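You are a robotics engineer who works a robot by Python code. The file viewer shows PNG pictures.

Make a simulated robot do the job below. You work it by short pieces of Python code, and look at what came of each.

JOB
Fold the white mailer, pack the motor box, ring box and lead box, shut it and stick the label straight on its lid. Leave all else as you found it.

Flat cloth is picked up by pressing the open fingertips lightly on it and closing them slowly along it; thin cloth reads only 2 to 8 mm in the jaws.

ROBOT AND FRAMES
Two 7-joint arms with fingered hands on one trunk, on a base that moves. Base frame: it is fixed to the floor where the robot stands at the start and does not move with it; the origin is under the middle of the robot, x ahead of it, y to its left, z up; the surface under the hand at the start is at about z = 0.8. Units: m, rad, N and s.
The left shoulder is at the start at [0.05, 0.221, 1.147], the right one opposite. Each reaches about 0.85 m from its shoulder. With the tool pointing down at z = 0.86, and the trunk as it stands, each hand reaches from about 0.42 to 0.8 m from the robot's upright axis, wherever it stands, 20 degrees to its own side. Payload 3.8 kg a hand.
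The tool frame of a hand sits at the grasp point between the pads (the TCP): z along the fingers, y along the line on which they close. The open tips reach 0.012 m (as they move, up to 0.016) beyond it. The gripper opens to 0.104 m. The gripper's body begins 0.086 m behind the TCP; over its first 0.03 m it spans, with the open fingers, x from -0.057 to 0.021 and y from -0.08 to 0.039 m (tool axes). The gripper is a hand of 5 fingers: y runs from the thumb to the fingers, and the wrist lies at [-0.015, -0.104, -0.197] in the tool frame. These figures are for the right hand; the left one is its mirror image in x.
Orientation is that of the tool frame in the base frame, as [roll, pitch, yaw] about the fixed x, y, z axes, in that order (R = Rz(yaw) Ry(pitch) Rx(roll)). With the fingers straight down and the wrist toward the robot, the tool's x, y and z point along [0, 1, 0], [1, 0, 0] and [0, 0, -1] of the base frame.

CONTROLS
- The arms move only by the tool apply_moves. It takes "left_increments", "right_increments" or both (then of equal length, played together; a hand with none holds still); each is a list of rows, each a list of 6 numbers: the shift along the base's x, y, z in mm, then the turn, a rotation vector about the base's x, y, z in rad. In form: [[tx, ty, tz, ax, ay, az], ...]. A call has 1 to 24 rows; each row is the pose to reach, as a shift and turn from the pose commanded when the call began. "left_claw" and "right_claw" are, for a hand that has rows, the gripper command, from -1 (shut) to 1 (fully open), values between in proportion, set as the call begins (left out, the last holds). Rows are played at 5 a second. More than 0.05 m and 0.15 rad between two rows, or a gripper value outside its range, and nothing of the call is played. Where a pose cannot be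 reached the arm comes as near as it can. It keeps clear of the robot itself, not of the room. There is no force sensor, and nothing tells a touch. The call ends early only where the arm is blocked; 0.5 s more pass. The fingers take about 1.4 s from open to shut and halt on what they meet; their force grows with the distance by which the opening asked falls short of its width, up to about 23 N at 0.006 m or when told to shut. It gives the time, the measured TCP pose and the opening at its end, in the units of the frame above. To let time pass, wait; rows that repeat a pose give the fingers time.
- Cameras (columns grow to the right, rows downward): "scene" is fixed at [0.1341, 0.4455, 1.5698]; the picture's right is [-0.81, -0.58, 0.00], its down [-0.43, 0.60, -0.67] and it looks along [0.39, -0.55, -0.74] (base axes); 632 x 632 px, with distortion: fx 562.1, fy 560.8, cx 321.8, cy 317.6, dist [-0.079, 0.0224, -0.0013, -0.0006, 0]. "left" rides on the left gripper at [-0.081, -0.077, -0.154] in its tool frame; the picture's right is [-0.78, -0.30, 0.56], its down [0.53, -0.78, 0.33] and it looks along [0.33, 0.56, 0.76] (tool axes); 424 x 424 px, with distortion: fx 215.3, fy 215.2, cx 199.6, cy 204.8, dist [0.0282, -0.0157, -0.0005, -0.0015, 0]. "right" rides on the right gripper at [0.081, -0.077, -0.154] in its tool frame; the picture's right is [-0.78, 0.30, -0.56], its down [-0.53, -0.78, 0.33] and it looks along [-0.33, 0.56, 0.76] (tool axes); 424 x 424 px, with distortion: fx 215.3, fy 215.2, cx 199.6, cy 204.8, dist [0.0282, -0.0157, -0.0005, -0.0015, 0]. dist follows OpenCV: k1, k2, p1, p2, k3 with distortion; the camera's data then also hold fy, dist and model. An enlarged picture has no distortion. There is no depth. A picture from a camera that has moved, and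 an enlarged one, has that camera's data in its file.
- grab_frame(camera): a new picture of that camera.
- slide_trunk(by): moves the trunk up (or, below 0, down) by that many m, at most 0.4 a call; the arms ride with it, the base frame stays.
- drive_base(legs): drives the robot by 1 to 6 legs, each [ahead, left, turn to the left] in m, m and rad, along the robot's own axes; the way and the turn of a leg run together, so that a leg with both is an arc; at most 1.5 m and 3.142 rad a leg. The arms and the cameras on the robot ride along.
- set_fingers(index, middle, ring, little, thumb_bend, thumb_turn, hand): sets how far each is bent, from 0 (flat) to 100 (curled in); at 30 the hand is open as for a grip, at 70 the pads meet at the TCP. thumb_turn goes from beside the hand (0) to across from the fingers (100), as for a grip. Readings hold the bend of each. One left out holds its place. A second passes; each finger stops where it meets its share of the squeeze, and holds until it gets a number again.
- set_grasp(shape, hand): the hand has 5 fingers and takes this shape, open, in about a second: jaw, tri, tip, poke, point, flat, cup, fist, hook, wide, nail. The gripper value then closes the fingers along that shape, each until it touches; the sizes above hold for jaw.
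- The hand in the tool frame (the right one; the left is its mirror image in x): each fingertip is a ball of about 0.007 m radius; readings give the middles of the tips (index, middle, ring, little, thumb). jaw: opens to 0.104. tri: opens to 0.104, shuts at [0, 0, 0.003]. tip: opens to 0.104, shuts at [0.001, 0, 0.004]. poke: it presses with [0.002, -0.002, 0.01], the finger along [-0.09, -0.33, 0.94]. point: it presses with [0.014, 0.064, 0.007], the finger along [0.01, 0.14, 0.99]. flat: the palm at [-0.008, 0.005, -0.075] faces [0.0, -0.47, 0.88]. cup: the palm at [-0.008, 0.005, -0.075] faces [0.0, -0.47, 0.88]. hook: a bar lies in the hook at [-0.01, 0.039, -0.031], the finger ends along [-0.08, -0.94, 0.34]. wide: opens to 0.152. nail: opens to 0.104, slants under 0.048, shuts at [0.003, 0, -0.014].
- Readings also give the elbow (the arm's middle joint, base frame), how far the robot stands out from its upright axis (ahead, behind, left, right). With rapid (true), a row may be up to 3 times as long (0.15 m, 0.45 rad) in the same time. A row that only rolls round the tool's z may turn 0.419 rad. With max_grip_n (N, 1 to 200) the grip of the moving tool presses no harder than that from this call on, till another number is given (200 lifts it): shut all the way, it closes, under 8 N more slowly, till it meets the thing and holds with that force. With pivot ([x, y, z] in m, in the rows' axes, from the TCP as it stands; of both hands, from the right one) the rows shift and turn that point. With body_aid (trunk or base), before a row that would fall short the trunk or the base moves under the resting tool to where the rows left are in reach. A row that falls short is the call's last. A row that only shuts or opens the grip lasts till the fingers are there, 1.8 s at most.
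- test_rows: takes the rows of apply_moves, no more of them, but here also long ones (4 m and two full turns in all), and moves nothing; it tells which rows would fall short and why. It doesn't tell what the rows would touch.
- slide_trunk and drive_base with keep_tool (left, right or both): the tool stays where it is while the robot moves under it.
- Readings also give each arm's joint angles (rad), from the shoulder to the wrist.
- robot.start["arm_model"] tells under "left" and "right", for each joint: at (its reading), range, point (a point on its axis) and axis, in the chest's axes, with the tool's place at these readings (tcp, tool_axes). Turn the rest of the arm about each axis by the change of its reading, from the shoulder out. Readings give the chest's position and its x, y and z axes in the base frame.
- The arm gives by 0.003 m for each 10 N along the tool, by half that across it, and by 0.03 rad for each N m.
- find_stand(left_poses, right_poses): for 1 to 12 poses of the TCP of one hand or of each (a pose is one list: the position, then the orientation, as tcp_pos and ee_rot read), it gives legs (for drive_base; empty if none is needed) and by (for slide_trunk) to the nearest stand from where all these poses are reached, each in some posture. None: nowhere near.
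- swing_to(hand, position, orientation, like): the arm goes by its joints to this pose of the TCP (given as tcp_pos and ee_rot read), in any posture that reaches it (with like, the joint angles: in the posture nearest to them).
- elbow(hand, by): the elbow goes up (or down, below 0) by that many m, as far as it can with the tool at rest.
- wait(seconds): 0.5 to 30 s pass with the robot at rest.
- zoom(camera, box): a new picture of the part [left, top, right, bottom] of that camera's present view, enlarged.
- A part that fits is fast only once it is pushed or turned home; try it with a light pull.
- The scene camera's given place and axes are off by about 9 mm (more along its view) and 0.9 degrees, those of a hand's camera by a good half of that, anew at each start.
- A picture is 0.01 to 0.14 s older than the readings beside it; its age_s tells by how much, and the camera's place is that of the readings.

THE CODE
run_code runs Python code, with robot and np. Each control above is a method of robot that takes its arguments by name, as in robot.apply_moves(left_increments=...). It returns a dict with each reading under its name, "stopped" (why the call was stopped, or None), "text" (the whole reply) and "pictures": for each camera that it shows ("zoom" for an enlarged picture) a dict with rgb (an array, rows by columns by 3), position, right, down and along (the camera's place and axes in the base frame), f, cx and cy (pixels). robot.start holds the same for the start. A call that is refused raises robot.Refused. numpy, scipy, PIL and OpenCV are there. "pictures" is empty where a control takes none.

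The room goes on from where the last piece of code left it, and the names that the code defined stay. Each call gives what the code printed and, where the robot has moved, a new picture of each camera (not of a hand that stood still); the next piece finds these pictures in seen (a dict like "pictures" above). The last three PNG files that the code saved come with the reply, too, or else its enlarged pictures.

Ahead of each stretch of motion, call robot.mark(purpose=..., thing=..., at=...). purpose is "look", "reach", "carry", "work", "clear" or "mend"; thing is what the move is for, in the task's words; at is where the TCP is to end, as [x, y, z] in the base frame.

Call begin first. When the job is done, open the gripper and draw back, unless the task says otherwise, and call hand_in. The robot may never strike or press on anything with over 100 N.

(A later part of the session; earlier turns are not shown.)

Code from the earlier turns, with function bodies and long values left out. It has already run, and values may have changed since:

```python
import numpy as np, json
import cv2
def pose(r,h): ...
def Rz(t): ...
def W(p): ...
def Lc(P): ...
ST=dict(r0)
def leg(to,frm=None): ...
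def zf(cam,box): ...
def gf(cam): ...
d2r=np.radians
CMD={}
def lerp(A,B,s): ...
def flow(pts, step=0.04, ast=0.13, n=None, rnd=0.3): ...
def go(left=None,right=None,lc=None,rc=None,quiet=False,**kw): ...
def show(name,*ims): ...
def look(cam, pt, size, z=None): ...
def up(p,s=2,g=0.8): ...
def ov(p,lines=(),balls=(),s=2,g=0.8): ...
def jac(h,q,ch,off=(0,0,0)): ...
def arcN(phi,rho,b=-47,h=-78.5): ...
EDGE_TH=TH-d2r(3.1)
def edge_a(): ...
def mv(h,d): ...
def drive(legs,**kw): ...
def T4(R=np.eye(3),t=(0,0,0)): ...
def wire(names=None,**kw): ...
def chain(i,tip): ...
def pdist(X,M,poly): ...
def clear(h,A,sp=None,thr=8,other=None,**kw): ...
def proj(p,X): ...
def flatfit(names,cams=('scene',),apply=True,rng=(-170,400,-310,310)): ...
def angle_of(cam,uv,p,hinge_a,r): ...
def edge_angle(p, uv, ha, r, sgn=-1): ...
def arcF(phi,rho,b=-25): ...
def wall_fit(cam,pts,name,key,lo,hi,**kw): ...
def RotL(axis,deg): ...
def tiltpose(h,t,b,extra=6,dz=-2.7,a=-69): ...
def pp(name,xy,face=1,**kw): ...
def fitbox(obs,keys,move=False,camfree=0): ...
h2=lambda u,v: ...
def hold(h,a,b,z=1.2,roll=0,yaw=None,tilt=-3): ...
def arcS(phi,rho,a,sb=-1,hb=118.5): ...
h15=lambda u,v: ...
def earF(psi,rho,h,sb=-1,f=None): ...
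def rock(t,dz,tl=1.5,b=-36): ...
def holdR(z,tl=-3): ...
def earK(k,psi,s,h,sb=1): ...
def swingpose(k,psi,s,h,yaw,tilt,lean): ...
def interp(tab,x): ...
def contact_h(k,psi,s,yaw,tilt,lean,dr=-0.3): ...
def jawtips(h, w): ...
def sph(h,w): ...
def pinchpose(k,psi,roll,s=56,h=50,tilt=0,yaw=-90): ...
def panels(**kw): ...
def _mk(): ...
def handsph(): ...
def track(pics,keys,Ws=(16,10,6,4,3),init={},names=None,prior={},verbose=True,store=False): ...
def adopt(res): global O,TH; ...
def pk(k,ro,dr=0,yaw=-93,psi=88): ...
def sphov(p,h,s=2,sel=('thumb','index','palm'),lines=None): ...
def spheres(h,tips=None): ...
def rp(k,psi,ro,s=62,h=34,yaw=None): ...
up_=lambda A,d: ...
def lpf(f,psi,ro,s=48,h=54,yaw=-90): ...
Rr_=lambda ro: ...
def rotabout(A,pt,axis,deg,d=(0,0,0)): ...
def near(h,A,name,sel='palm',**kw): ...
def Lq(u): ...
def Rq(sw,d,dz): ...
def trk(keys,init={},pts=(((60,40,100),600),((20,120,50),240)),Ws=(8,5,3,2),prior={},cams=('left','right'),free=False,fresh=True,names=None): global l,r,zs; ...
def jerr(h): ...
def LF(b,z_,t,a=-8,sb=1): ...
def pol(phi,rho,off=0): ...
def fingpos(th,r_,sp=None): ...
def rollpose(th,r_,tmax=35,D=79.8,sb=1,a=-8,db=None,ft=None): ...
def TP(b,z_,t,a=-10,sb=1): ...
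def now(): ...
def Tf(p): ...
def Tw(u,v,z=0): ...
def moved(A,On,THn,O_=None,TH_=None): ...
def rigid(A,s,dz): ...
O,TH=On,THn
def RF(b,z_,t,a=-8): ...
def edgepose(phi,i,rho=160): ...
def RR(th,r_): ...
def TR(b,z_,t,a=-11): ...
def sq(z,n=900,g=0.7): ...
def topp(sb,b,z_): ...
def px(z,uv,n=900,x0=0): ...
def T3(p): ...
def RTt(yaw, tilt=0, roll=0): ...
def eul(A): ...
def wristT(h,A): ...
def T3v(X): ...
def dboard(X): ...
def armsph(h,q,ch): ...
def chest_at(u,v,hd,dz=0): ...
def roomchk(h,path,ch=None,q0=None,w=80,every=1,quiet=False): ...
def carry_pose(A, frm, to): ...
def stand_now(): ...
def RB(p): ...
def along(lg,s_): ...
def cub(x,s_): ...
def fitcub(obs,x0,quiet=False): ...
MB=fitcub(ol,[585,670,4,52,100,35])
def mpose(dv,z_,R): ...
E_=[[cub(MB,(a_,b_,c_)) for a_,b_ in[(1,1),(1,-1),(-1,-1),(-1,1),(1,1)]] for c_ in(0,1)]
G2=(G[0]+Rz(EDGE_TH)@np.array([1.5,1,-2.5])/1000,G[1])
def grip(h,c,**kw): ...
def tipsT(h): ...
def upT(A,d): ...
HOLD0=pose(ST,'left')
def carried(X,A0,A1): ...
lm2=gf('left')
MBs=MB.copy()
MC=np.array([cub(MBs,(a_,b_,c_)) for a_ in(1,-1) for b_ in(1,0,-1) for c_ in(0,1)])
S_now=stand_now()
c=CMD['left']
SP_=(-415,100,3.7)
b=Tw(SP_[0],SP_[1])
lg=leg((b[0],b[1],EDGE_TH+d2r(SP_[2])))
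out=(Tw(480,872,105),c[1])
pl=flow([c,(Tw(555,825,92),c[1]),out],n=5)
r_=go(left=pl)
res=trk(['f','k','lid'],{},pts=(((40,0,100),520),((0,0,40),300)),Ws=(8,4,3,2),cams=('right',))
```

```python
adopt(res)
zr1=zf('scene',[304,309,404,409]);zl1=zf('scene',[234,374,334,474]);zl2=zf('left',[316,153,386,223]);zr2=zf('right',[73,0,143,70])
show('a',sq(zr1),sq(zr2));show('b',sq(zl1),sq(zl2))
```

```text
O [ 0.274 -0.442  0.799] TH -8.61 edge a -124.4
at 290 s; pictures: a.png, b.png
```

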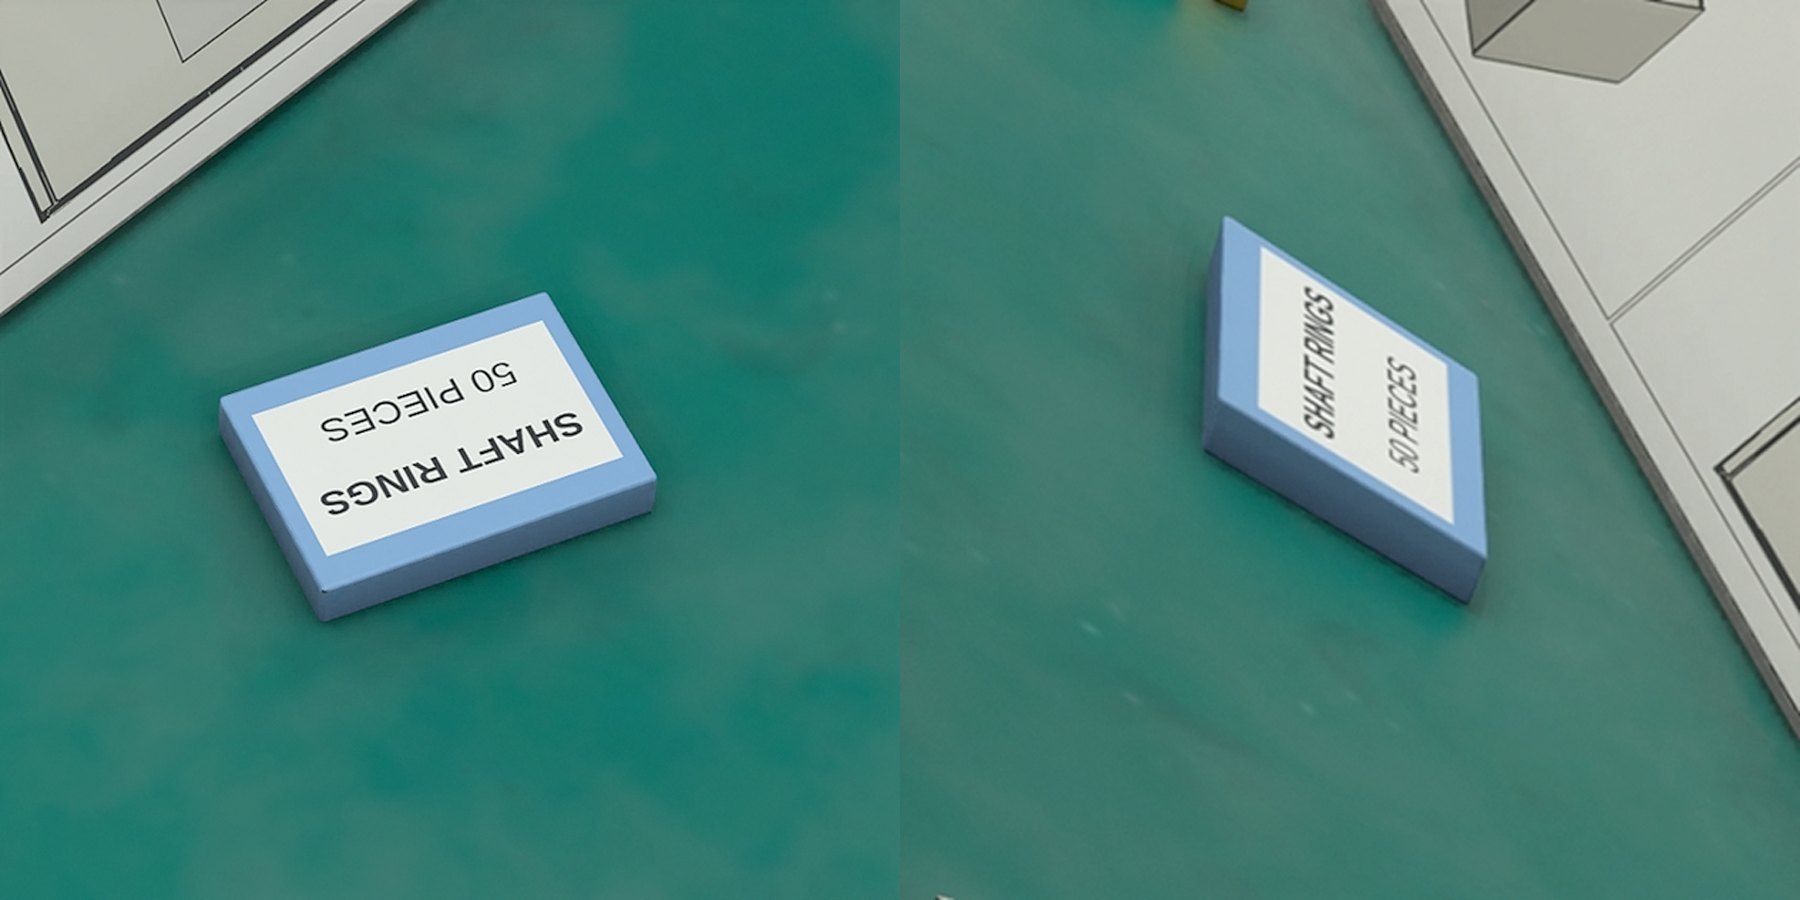

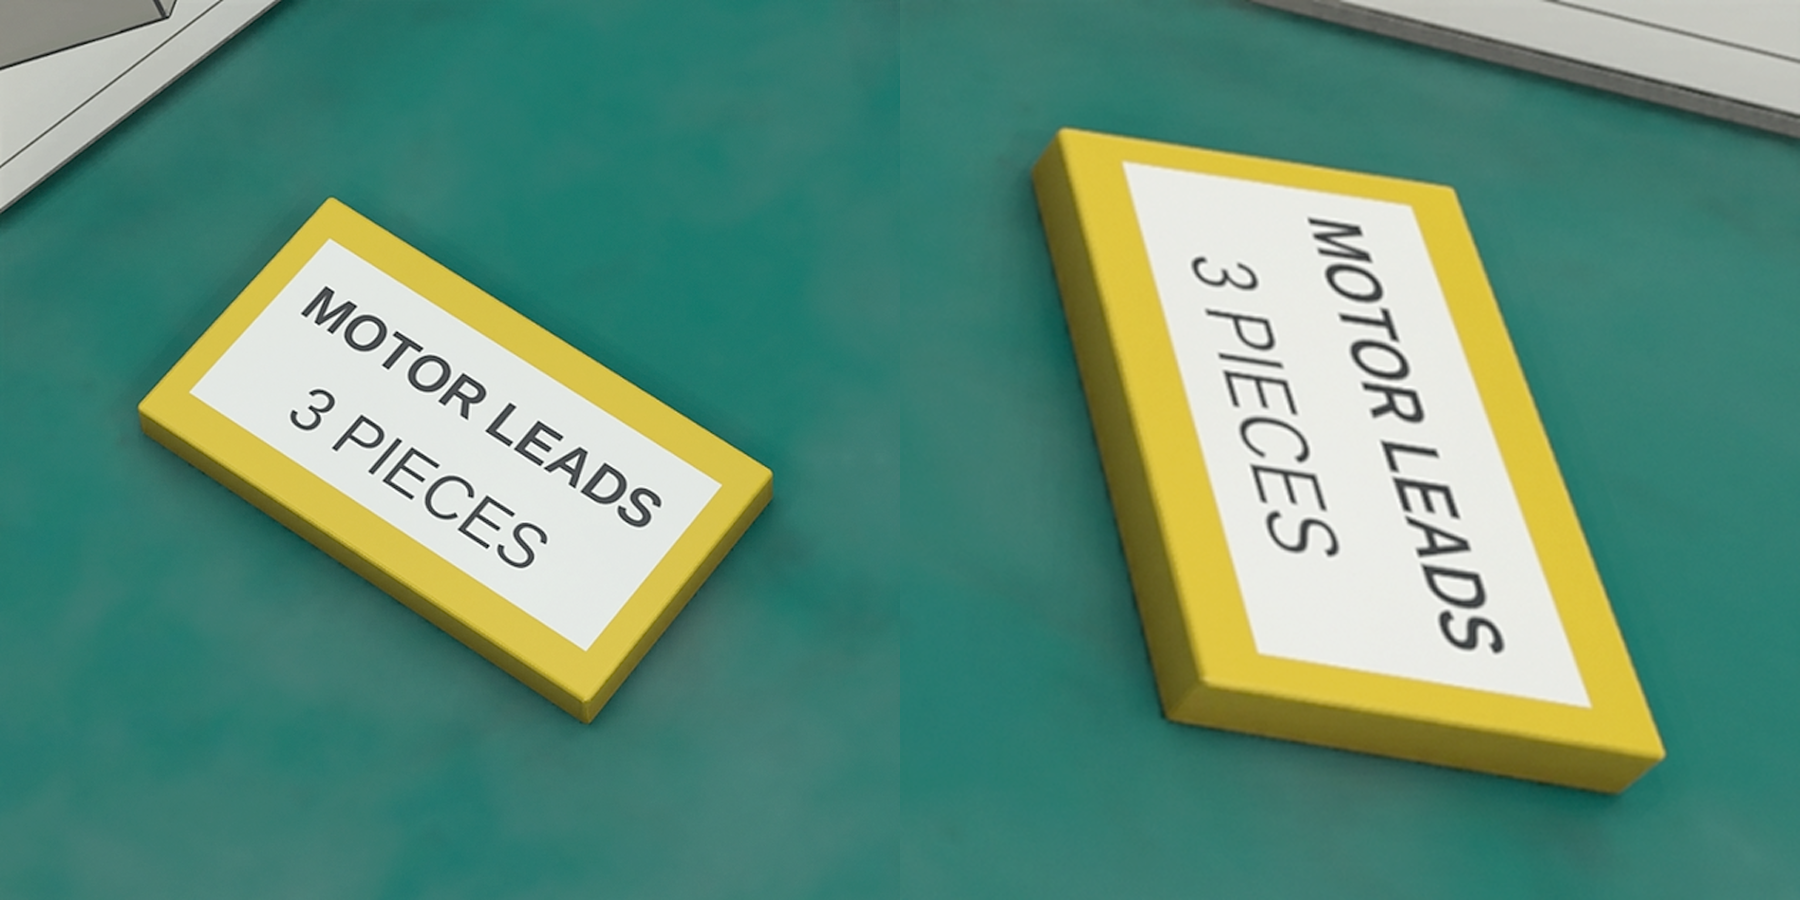

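```python
o1=[(zr1,px(zr1,uv),s_) for uv,s_ in[((218,397),(1,1,1)),((546,291),(1,-1,1)),((657,478),(-1,-1,1)),((322,592),(-1,1,1)),((323,623),(-1,1,0)),((653,511),(-1,-1,0)),((220,430),(1,1,0))]]
o2=[(zr2,px(zr2,uv,x0=900),s_) for uv,s_ in[((1225,214),(-1,1,1)),((1478,375),(1,1,1)),((1488,557),(1,-1,1)),((1217,398),(-1,-1,1)),((1202,447),(-1,-1,0)),((1468,604),(1,-1,0))]]
RBx=fitcub(o1,[212,456,-15,50,70,15]);fitcub(o2,RBx);RBx=fitcub(o1+o2,RBx)
o1=[(zl1,px(zl1,uv),s_) for uv,s_ in[((331,196),(1,-1,1)),((774,472),(-1,-1,1)),((586,701),(-1,1,1)),((138,406),(1,1,1)),((140,429),(1,1,0)),((587,726),(-1,1,0)),((772,495),(-1,-1,0))]]
o2=[(zl2,px(zl2,uv,x0=900),s_) for uv,s_ in[((1061,127),(1,1,1)),((1455,187),(1,-1,1)),((1667,757),(-1,-1,1)),((1204,682),(-1,1,1)),((1166,718),(-1,1,0)),((1619,796),(-1,-1,0)),((1031,172),(1,1,0))]]
LBx=fitcub(o1,[185,629,20,90,55,15]);fitcub(o2,LBx);LBx=fitcub(o1+o2,LBx)
def place(X,A0,a,b,z_,yaw=0):
    # pose of the hand (which held the cuboid X from pose A0) that puts it at local (a,b), underside z_, its u axis at yaw in the box frame
    Rm=Rz(TH+d2r(yaw)-EDGE_TH-d2r(X[2]));return (W([a,b,z_])+Rm@(A0[0]-Tw(X[0],X[1])),Rm@A0[1])
H0=(HOLD0[0],G2[1])
for a,b in[(8,-34),(12,-38)]:
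    A=place(MBs,H0,a,b,2.9);print(Lc(A[0]).round(1),[clear('left',up_(A,[0,0,dz]),sp=sph('left',w_),thr=14) for dz,w_ in((0,52),(0,64),(40,64))])
c=CMD['left'];A=place(MBs,H0,10,-35,2.9)
wp=[c,(Tw(60,450,135),lerp(c,A,0.55)[1]),up_(A,[-22,110,112]),up_(A,[-4,8,98]),up_(A,[0,0,50])]
pl=flow(wp,step=0.047);print(len(pl));roomchk('left',pl+[A],w=52,every=4)
pn=panels()
for B in pl[-9:]:
    X=Lc(carried(MC,H0,B));print(Lc(B[0]).round(0),min((round(pdist(X,M,po).min()),n) for n,(M,po) in pn.items()),clear('left',B,sp=sph('left',52),thr=15,other=(pose(ST,'right'),None)))
```

```text
[207.9 462.4 -18.4  49.8  69.5  10.3] res mm 0.3
[211.3 467.4 -18.6  50.   71.    9.7] res mm 0.4
[208.5 462.9 -18.3  49.7  68.8  11.6] res mm 2.2
[184.1 630.9  13.7  99.8  54.7   8. ] res mm 0.3
[186.5 628.6  13.8 100.4  55.1   8.5] res mm 0.3
[184.5 629.9  13.8  99.8  54.8   9.5] res mm 1.8
[  9.1 -14.2  31.5] [['base:ringT 1', 'table:ringT 4'], ['base:ringT 1', 'table:ringT 4'], []]
[ 13.1 -18.2  31.5] [['base:ringT 1', 'table:ringT 4'], ['base:ringT 1', 'table:ringT 4'], []]
18
0 [-53. 761. 109.] [-0.4   0.96  0.93  1.43  1.6  -1.07  0.13] e0.0 board indexT 308 table fore 999 elb [-454.  574.  211.]
4 [ 10. 588. 123.] [-0.45  0.95  0.77  1.9   1.45 -0.97  0.49] e0.0 board indexT 261 table ringT 96 elb [-459.  571.  208.]
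8 [ 64. 411. 136.] [-0.14  1.25  0.22  2.12  1.23 -0.78  0.96] e0.1 board ringT 227 table ringT 108 elb [-390.  605.  257.]
12 [ 95. 228. 141.] [ 0.59  0.78 -0.47  2.13  0.84 -1.13  1.1 ] e0.0 board littleT 217 table ringT 113 elb [-271.  528.  163.]
16 [131.  49. 125.] [ 0.84  0.29 -0.8   1.81  0.52 -1.18  1.19] e0.0 board little1 275 table ringT 97 elb [-182.  401.  141.]
18 [136.  37.  31.] [ 0.73  0.27 -0.87  1.65  0.42 -0.96  1.17] e0.0 board little0 250 table ringT 4 elb [-205.  392.  119.]
[-31. 317. 137.] (103, 'dL') []
[-27. 271. 139.] (69, 'pL') []
[-23. 225. 140.] (35, 'pL') []
[-19. 178. 141.] (36, 'pL') []
[-14. 132. 142.] (33, 'pL') []
[ -9.  86. 141.] (33, 'pL') []
[ -1.  41. 136.] (41, 'iL') []
[  7.  -3. 125.] (32, 'iR') []
[ 11. -15.  82.] (15, 'iR') []
at 290 s; pictures: none, as the robot has not moved
```

```python
AM_=place(MBs,H0,10,-33,2.9)
wp=[c,(Tw(60,450,135),lerp(c,AM_,0.55)[1]),up_(AM_,[-22,110,112]),up_(AM_,[-3,6,98]),up_(AM_,[0,0,45])]
pl=flow(wp,step=0.047)+[up_(AM_,[0,0,18]),up_(AM_,[0,0,5]),up_(AM_,[0,0,-0.7])]
go(left=pl)
lm2=gf('left');zz=look('scene',[0,0,40],330)
EL=[Lc(carried(e_,H0,pose(ST,'left'))) for e_ in [[cub(MBs,(a_,b_,c_)) for a_,b_ in[(1,1),(1,-1),(-1,-1),(-1,1),(1,1)]] for c_ in(0,1)]]
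print(EL[0].round(1))
show('a',ov(lm2,EL+wire()),cv2.resize(ov(zz,EL,s=1.5),(848,848)))
```

```text
TEXT ["left joints allow a turn about the tool's z of: [0.698, -2.269]"]
left tcp [ 12.2 -13.3  32.3] err [ 1.1 -0.2  1.5] rot [-1. -3.  0.] w 0.0415 bend [55.0, 55.0, 55.0, 57.0, 52.0, 100.0] q [0.775, 0.304, -0.925, 1.651, 0.445, -0.935, 1.218]
[[ 37.1  29.2   3.7]
 [ 37.1 -95.6   3.8]
 [-14.7 -95.6   3.7]
 [-14.7  29.2   3.6]
 [ 37.1  29.2   3.7]]
at 295 s; pictures: scene, left, a.png
```

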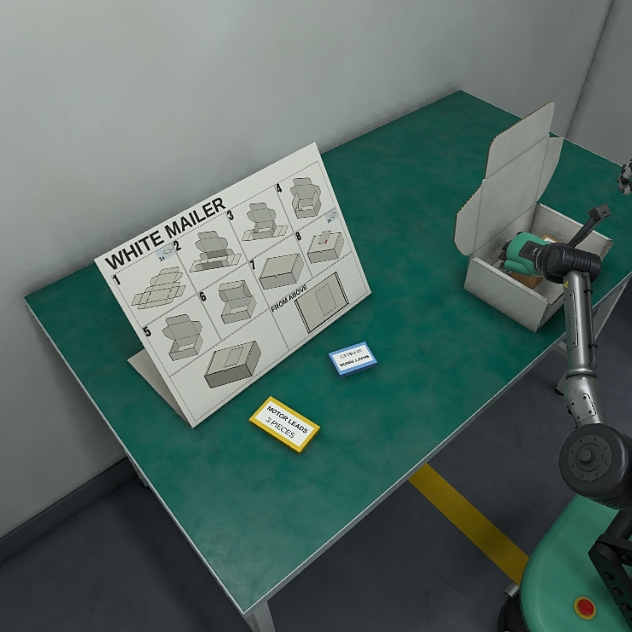

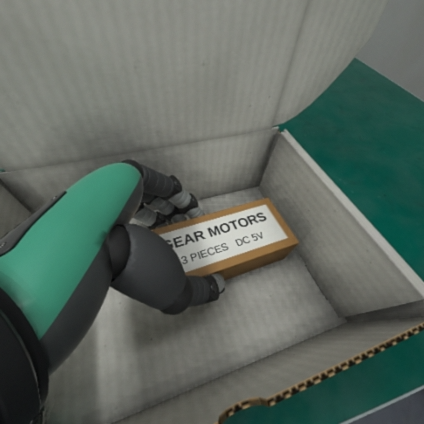

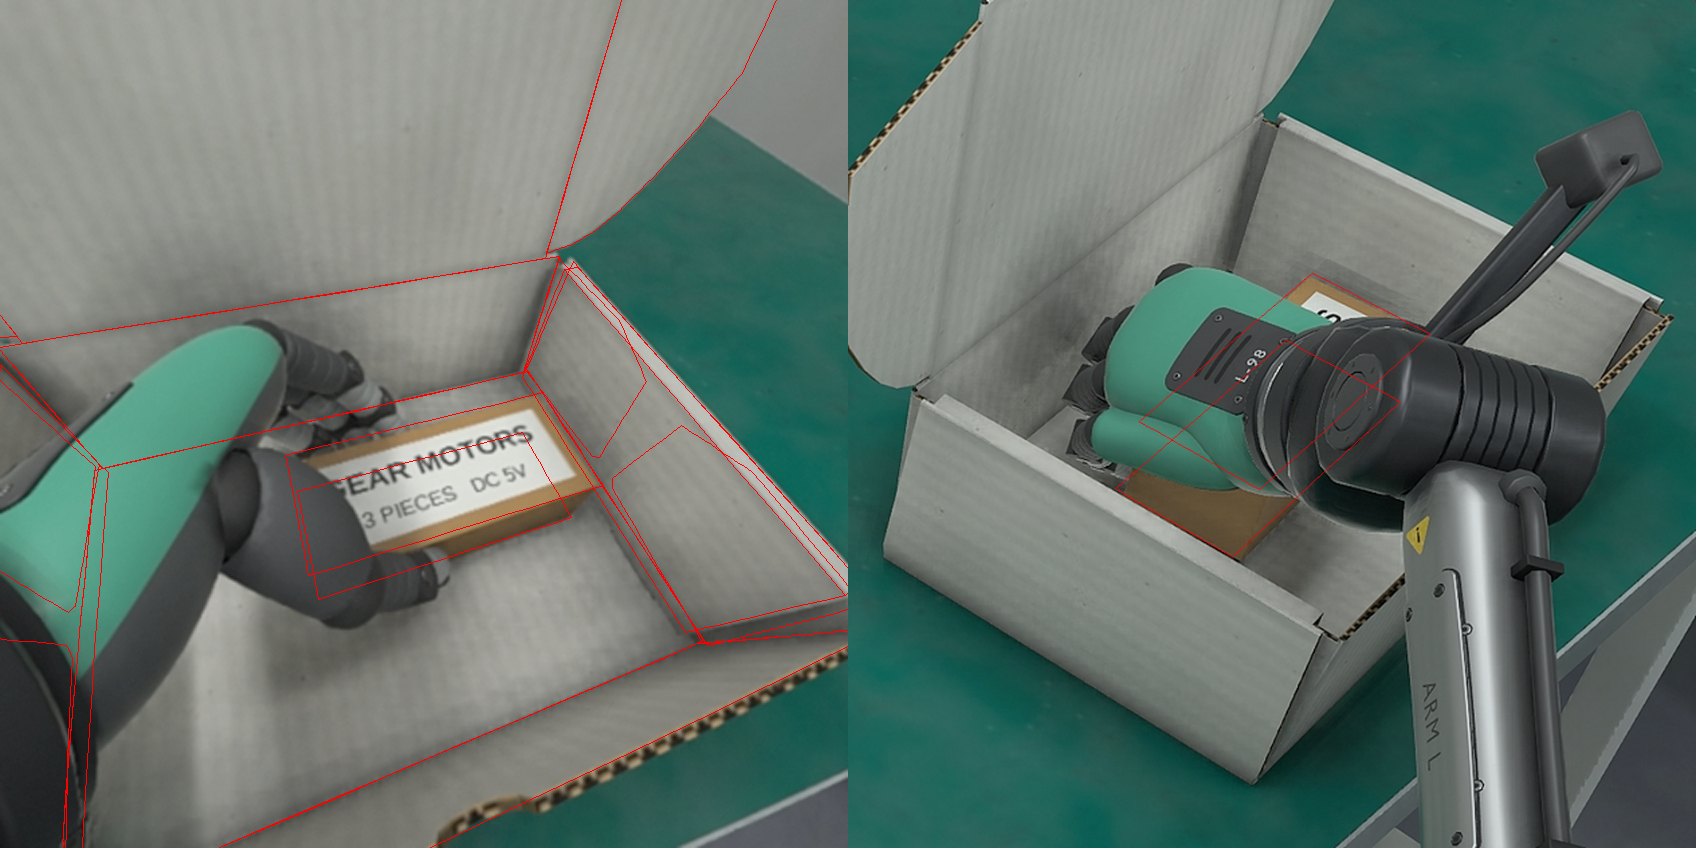

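```python
MP=Lc(carried(Tw(MBs[0],MBs[1],0),H0,pose(ST,'left')));print('motor at',MP.round(1))
RBx=np.array([208.3,462.8,-18.4,49.8,69.5,10.3]);LBx=np.array([185,630,13.8,100,54.8,8.4])
def gpose(X,du,dv,z_,tilt=0,roll=3): d=Rz(d2r(X[2]))@np.array([du,dv,0]);return (Tw(X[0]+d[0],X[1]+d[1],z_),RTt(X[2],tilt,roll))
GR=gpose(RBx,0,-7,11.5);c=CMD['left']
wp=[up_(c,[0,2,14]),up_(c,[-3,25,92]),(Tw(150,260,135),lerp(c,GR,0.6)[1]),upT(GR,[-4,-15,62]),upT(GR,[0,0,22])]
pl=[up_(c,[0,2,14])]+flow(wp,step=0.046)+[upT(GR,[0,0,7]),GR]
print([clear('left',A,sp=sph('left',70),thr=10) for A in pl[:9]]);roomchk('left',pl,w=70,every=4)
robot.mark(purpose='clear',thing='motor box',at=up_(c,[-3,25,92])[0].tolist())
grip('left',70/52-1)
robot.mark(purpose='reach',thing='ring box',at=GR[0].tolist())
go(left=pl);print(tipsT('left'))
def outl(X): return [Lc(np.array([cub(X,(a_,b_,c_)) for a_,b_ in[(1,1),(1,-1),(-1,-1),(-1,1),(1,1)]])) for c_ in(0,1)]
zz=look('left',Lc(GR[0]),160);show('a',ov(zz,outl(RBx),s=2),cv2.resize(ov(look('scene',[0,0,30],300),EL,s=1.5),(848,848)))
```

```text
motor at [ 11.2 -33.2   3.7]
[[], [], [], [], [], ['dL:middle2 6'], ['dL:index2 6'], [], []]
0 [136.  41.  45.] [ 0.78  0.31 -0.92  1.68  0.46 -0.97  1.22] e0.0 board little0 250 table ringT 17 elb [-196.  405.  130.]
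4 [140. 158. 129.] [ 0.92  0.57 -0.77  1.85  0.8  -1.18  0.94] e0.0 board littleT 198 table ringT 106 elb [-190.  478.  180.]
8 [168. 323. 114.] [ 0.97  0.81 -0.7   1.67  1.08 -1.17  0.36] e0.0 board ringT 119 table middleT 97 elb [-215.  534.  218.]
12 [206. 456.  33.] [ 0.97  0.8  -0.7   1.24  1.2  -1.03 -0.21] e0.0 board ringT 39 table middleT 18 elb [-213.  532.  217.]
14 [206. 456.  11.] [ 0.95  0.78 -0.71  1.21  1.19 -0.99 -0.24] e0.0 board ringT 30 table middleT -4 elb [-214.  528.  211.]
left tcp [ 12.5 -13.4  32. ] err [ 1.5 -0.2  1.2] rot [-1. -0. -2.] w 0.0714 bend [44.0, 43.0, 43.0, 44.0, 42.0, 99.0] q [0.777, 0.302, -0.925, 1.649, 0.445, -0.939, 1.218]
TEXT ["left joints allow a turn about the tool's z of: [0.698, -2.094]"]
left tcp [106.2 400.1  13.6] err [-0.7  1.   2.1] rot [ 3. -1. -2.] w 0.0719 bend [44.0, 43.0, 43.0, 44.0, 42.0, 99.0] q [0.948, 0.78, -0.707, 1.208, 1.187, -0.991, -0.237]
[[242.3 437.5  10. ]
 [249.  454.2  10.1]
 [254.1 470.2  12. ]
 [260.5 484.   24.3]
 [163.7 471.1  10.2]]
at 300 s; pictures: scene, left, a.png
```

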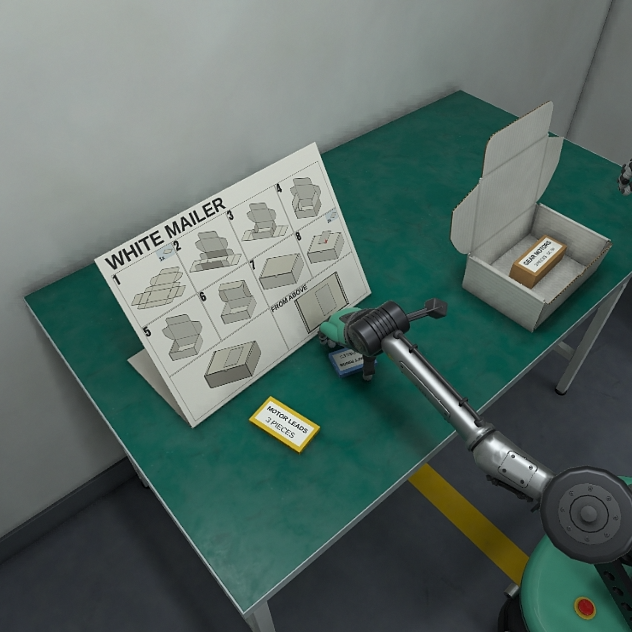

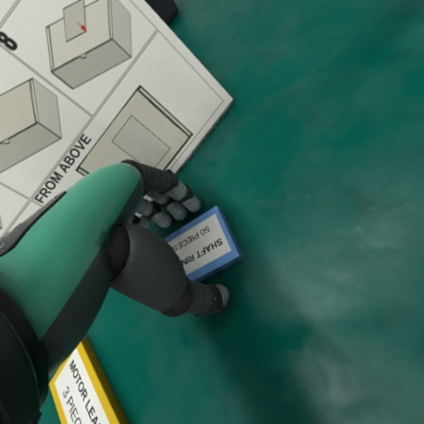

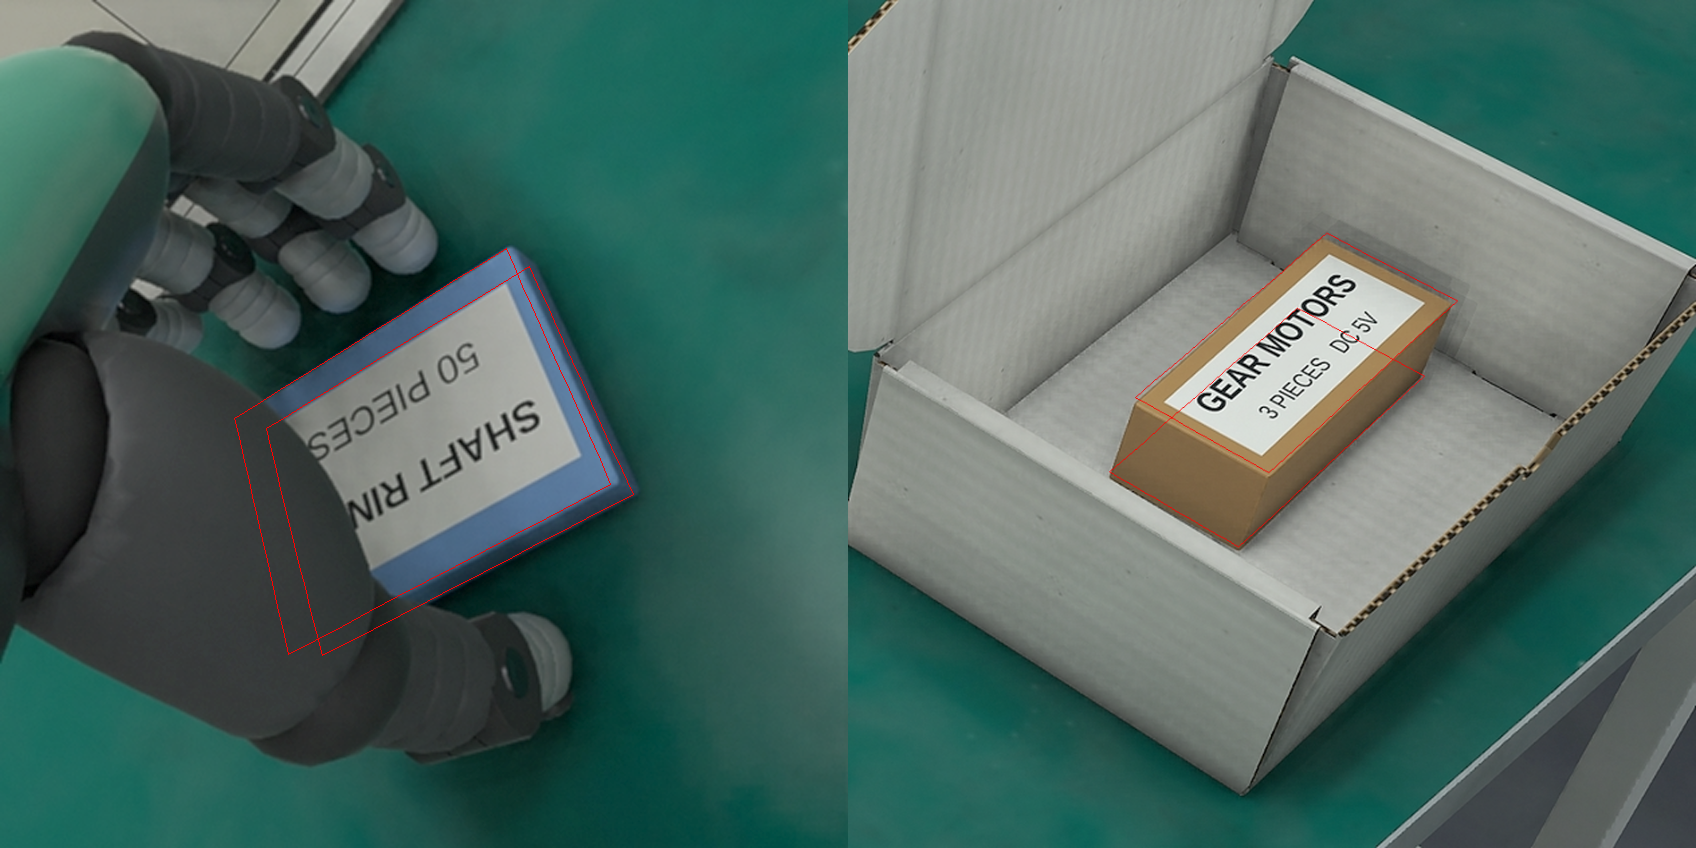

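```python
GR2=upT(GR,[1,-1,-2.2])
go(left=[GR2],lc=-1,max_grip_n=12);print(tipsT('left'))
if ST['left_gripper_width']>0.052: grip('left',-1);print(tipsT('left'))
zz=look('left',Lc(GR[0]),160);show('c',ov(zz,outl(RBx),s=2))
res=trk(['f','k','lid','dL'],dict(db=2,rz=-2),pts=(((40,0,100),520),((0,0,40),300)),Ws=(10,6,3,2),cams=('right',))
```

```text
TEXT ["left joints allow a turn about the tool's z of: [0.698, -2.094]"]
left tcp [108.3 397.8  13.2] err [ 0.4 -0.3  3.9] rot [  4. -11.  -0.] w 0.0636 bend [49.0, 45.0, 48.0, 51.0, 44.0, 99.0] q [0.948, 0.775, -0.707, 1.203, 1.183, -0.983, -0.241]
[[239.  438.2   9.7]
 [248.7 452.8   8.6]
 [251.1 470.2  12.7]
 [253.  485.1  23.1]
 [168.7 467.    9. ]]
left tcp [108.4 397.8  13.6] err [ 0.5 -0.2  4.3] rot [ 4. -9. -0.] w 0.0496 bend [56.0, 51.0, 56.0, 60.0, 48.0, 100.0] q [0.949, 0.773, -0.707, 1.201, 1.183, -0.984, -0.241]
[[229.7 441.1  10.2]
 [240.6 454.8   9.3]
 [240.3 473.5  12.1]
 [242.9 488.   23.7]
 [172.8 466.6  10.9]]
{'da': 2.2, 'db': 1.1, 'dz': 0.0, 'rx': 0.0, 'ry': -0.0, 'rz': -1.1, 'f': 84.5, 'k': 83.8, 'lid': -0.0, 'dL': -2.2} off [-1.1  2.4  0.6] n 334 med 0.34 inl 1.00
at 301 s; pictures: scene, left, c.png, a.png, b.png
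```

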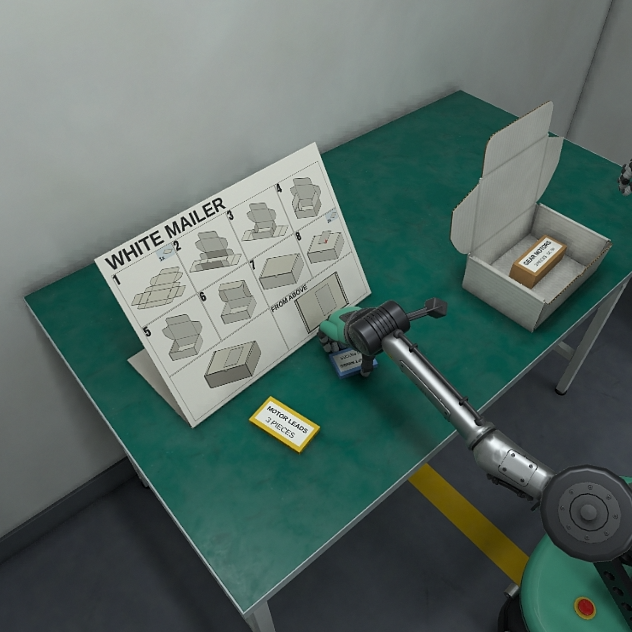

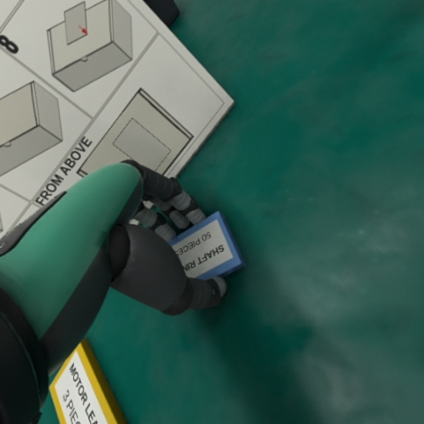

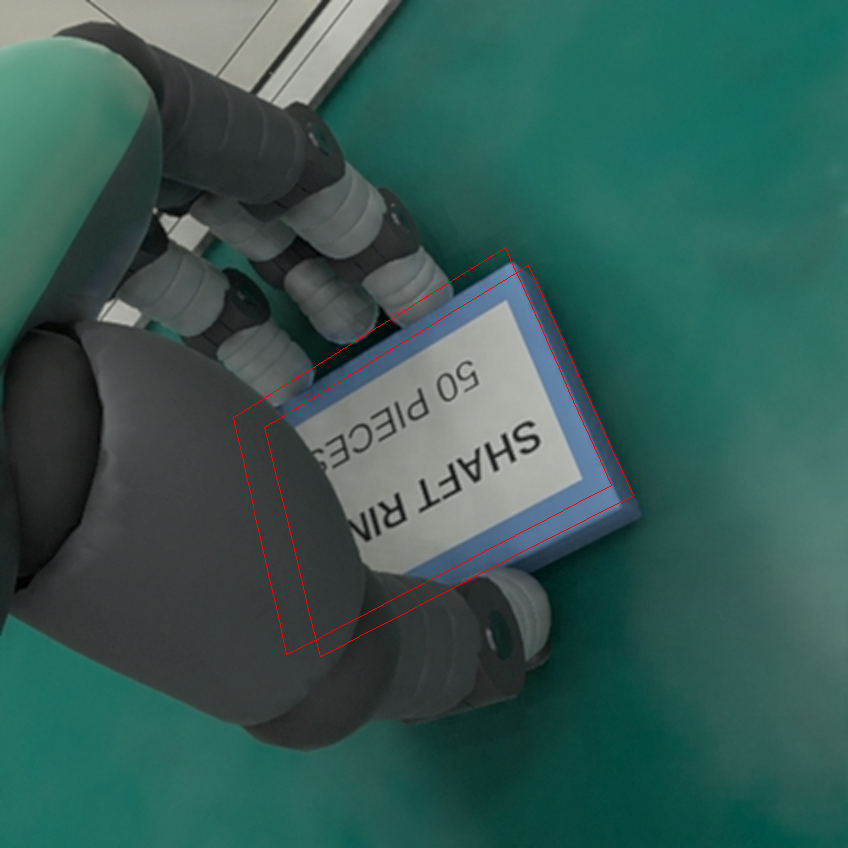

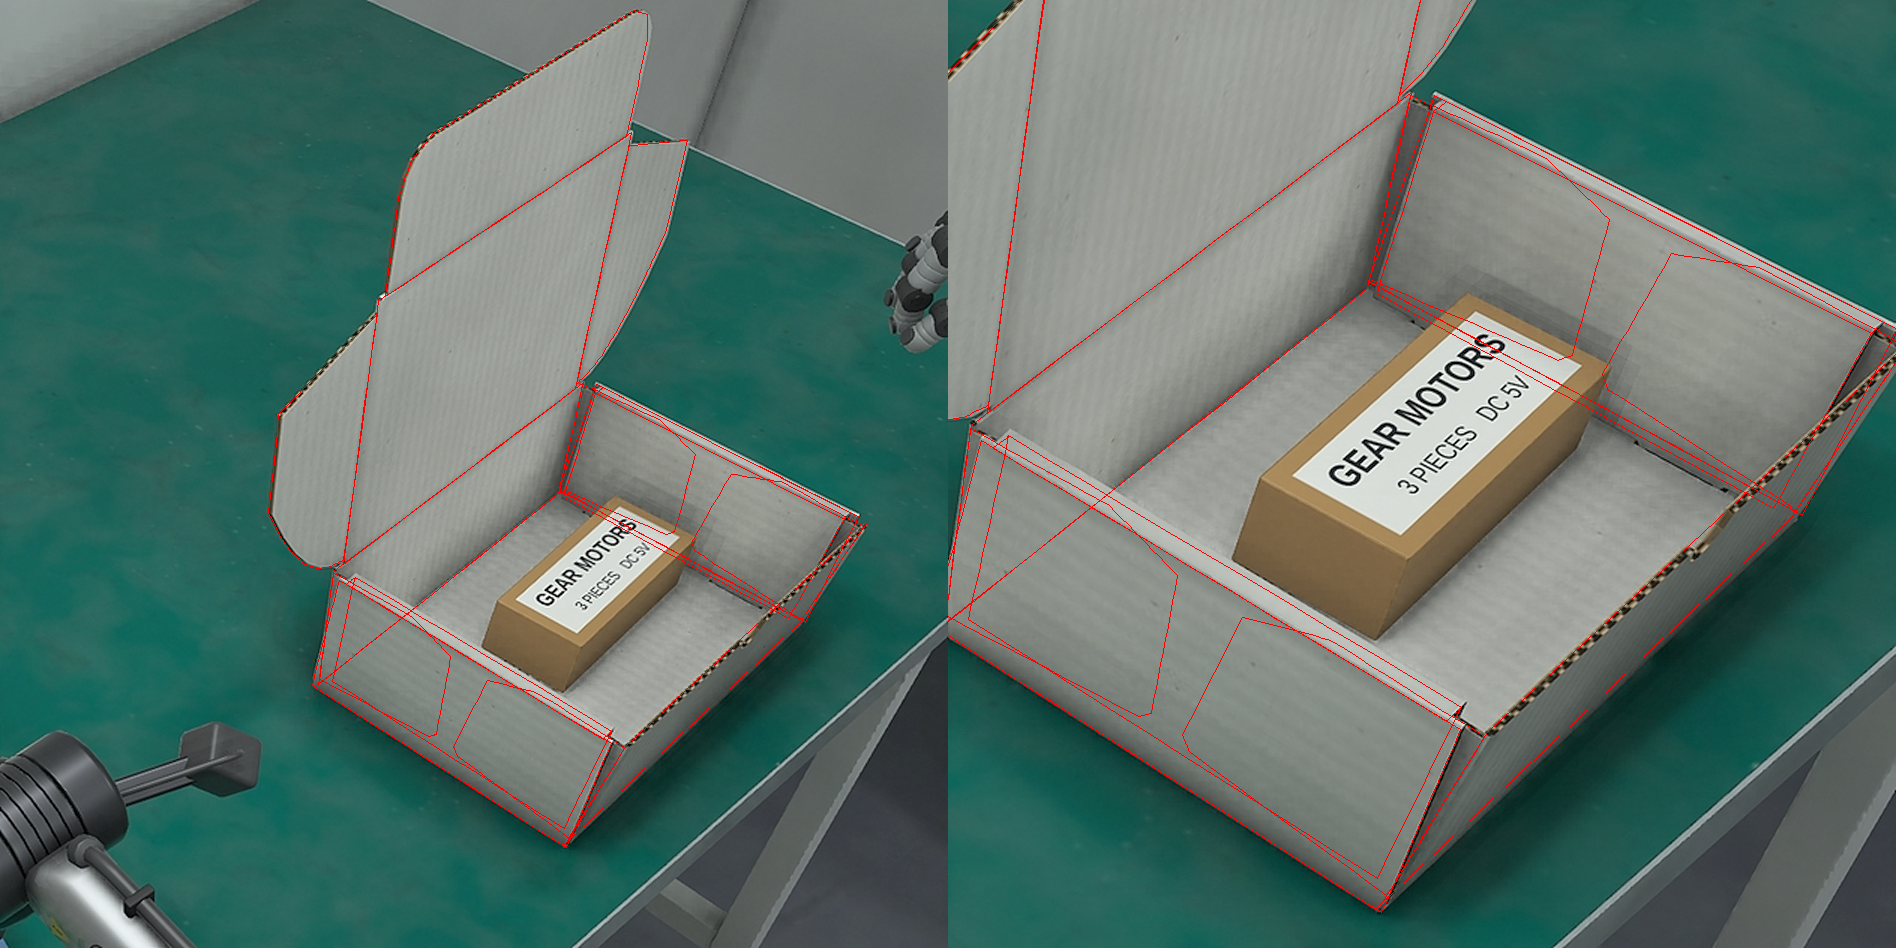

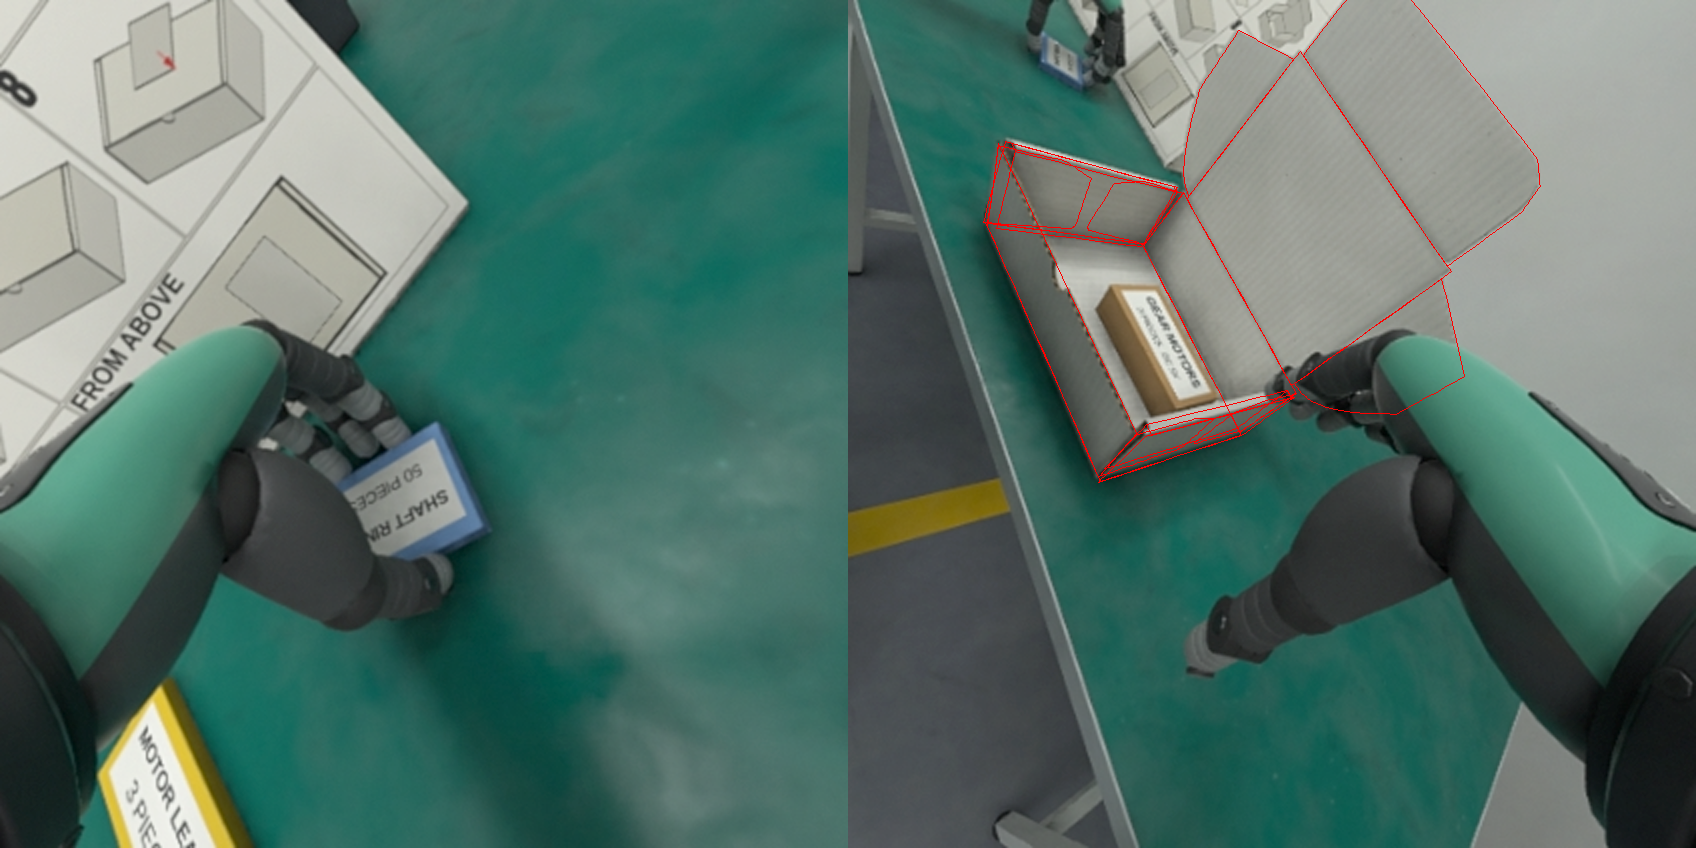

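```python
adopt(res)
robot.mark(purpose='carry',thing='ring box',at=W([10,-35,52]).tolist())
c=CMD['left']
go(left=[upT(c,[0,0,3]),upT(c,[0,0,5]),upT(c,[0,0,10]),upT(c,[-4,-3,24]),upT(c,[-14,-14,45])]);print(tipsT('left'))
zz=look('left',Lc(pose(ST,'left')[0]),130);z2=look('right',Lc(pose(ST,'left')[0]),130);show('c',sq(zz),sq(z2))
```

```text
O [ 0.276 -0.442  0.799] TH -9.71 edge a -126.5
TEXT ["left joints allow a turn about the tool's z of: [1.047, -2.269]"]
left tcp [ 84.6 386.2  56.5] err [1.1 0.7 2.2] rot [ 6. -3.  2.] w 0.0413 bend [56.0, 57.0, 57.0, 62.0, 54.0, 100.0] q [0.974, 0.853, -0.721, 1.37, 1.18, -1.061, -0.108]
[[216.2 428.1  53. ]
 [221.1 444.4  52.1]
 [226.1 460.6  55.3]
 [226.7 476.1  66.5]
 [161.7 451.4  53.5]]
at 302 s; pictures: scene, left, c.png
```

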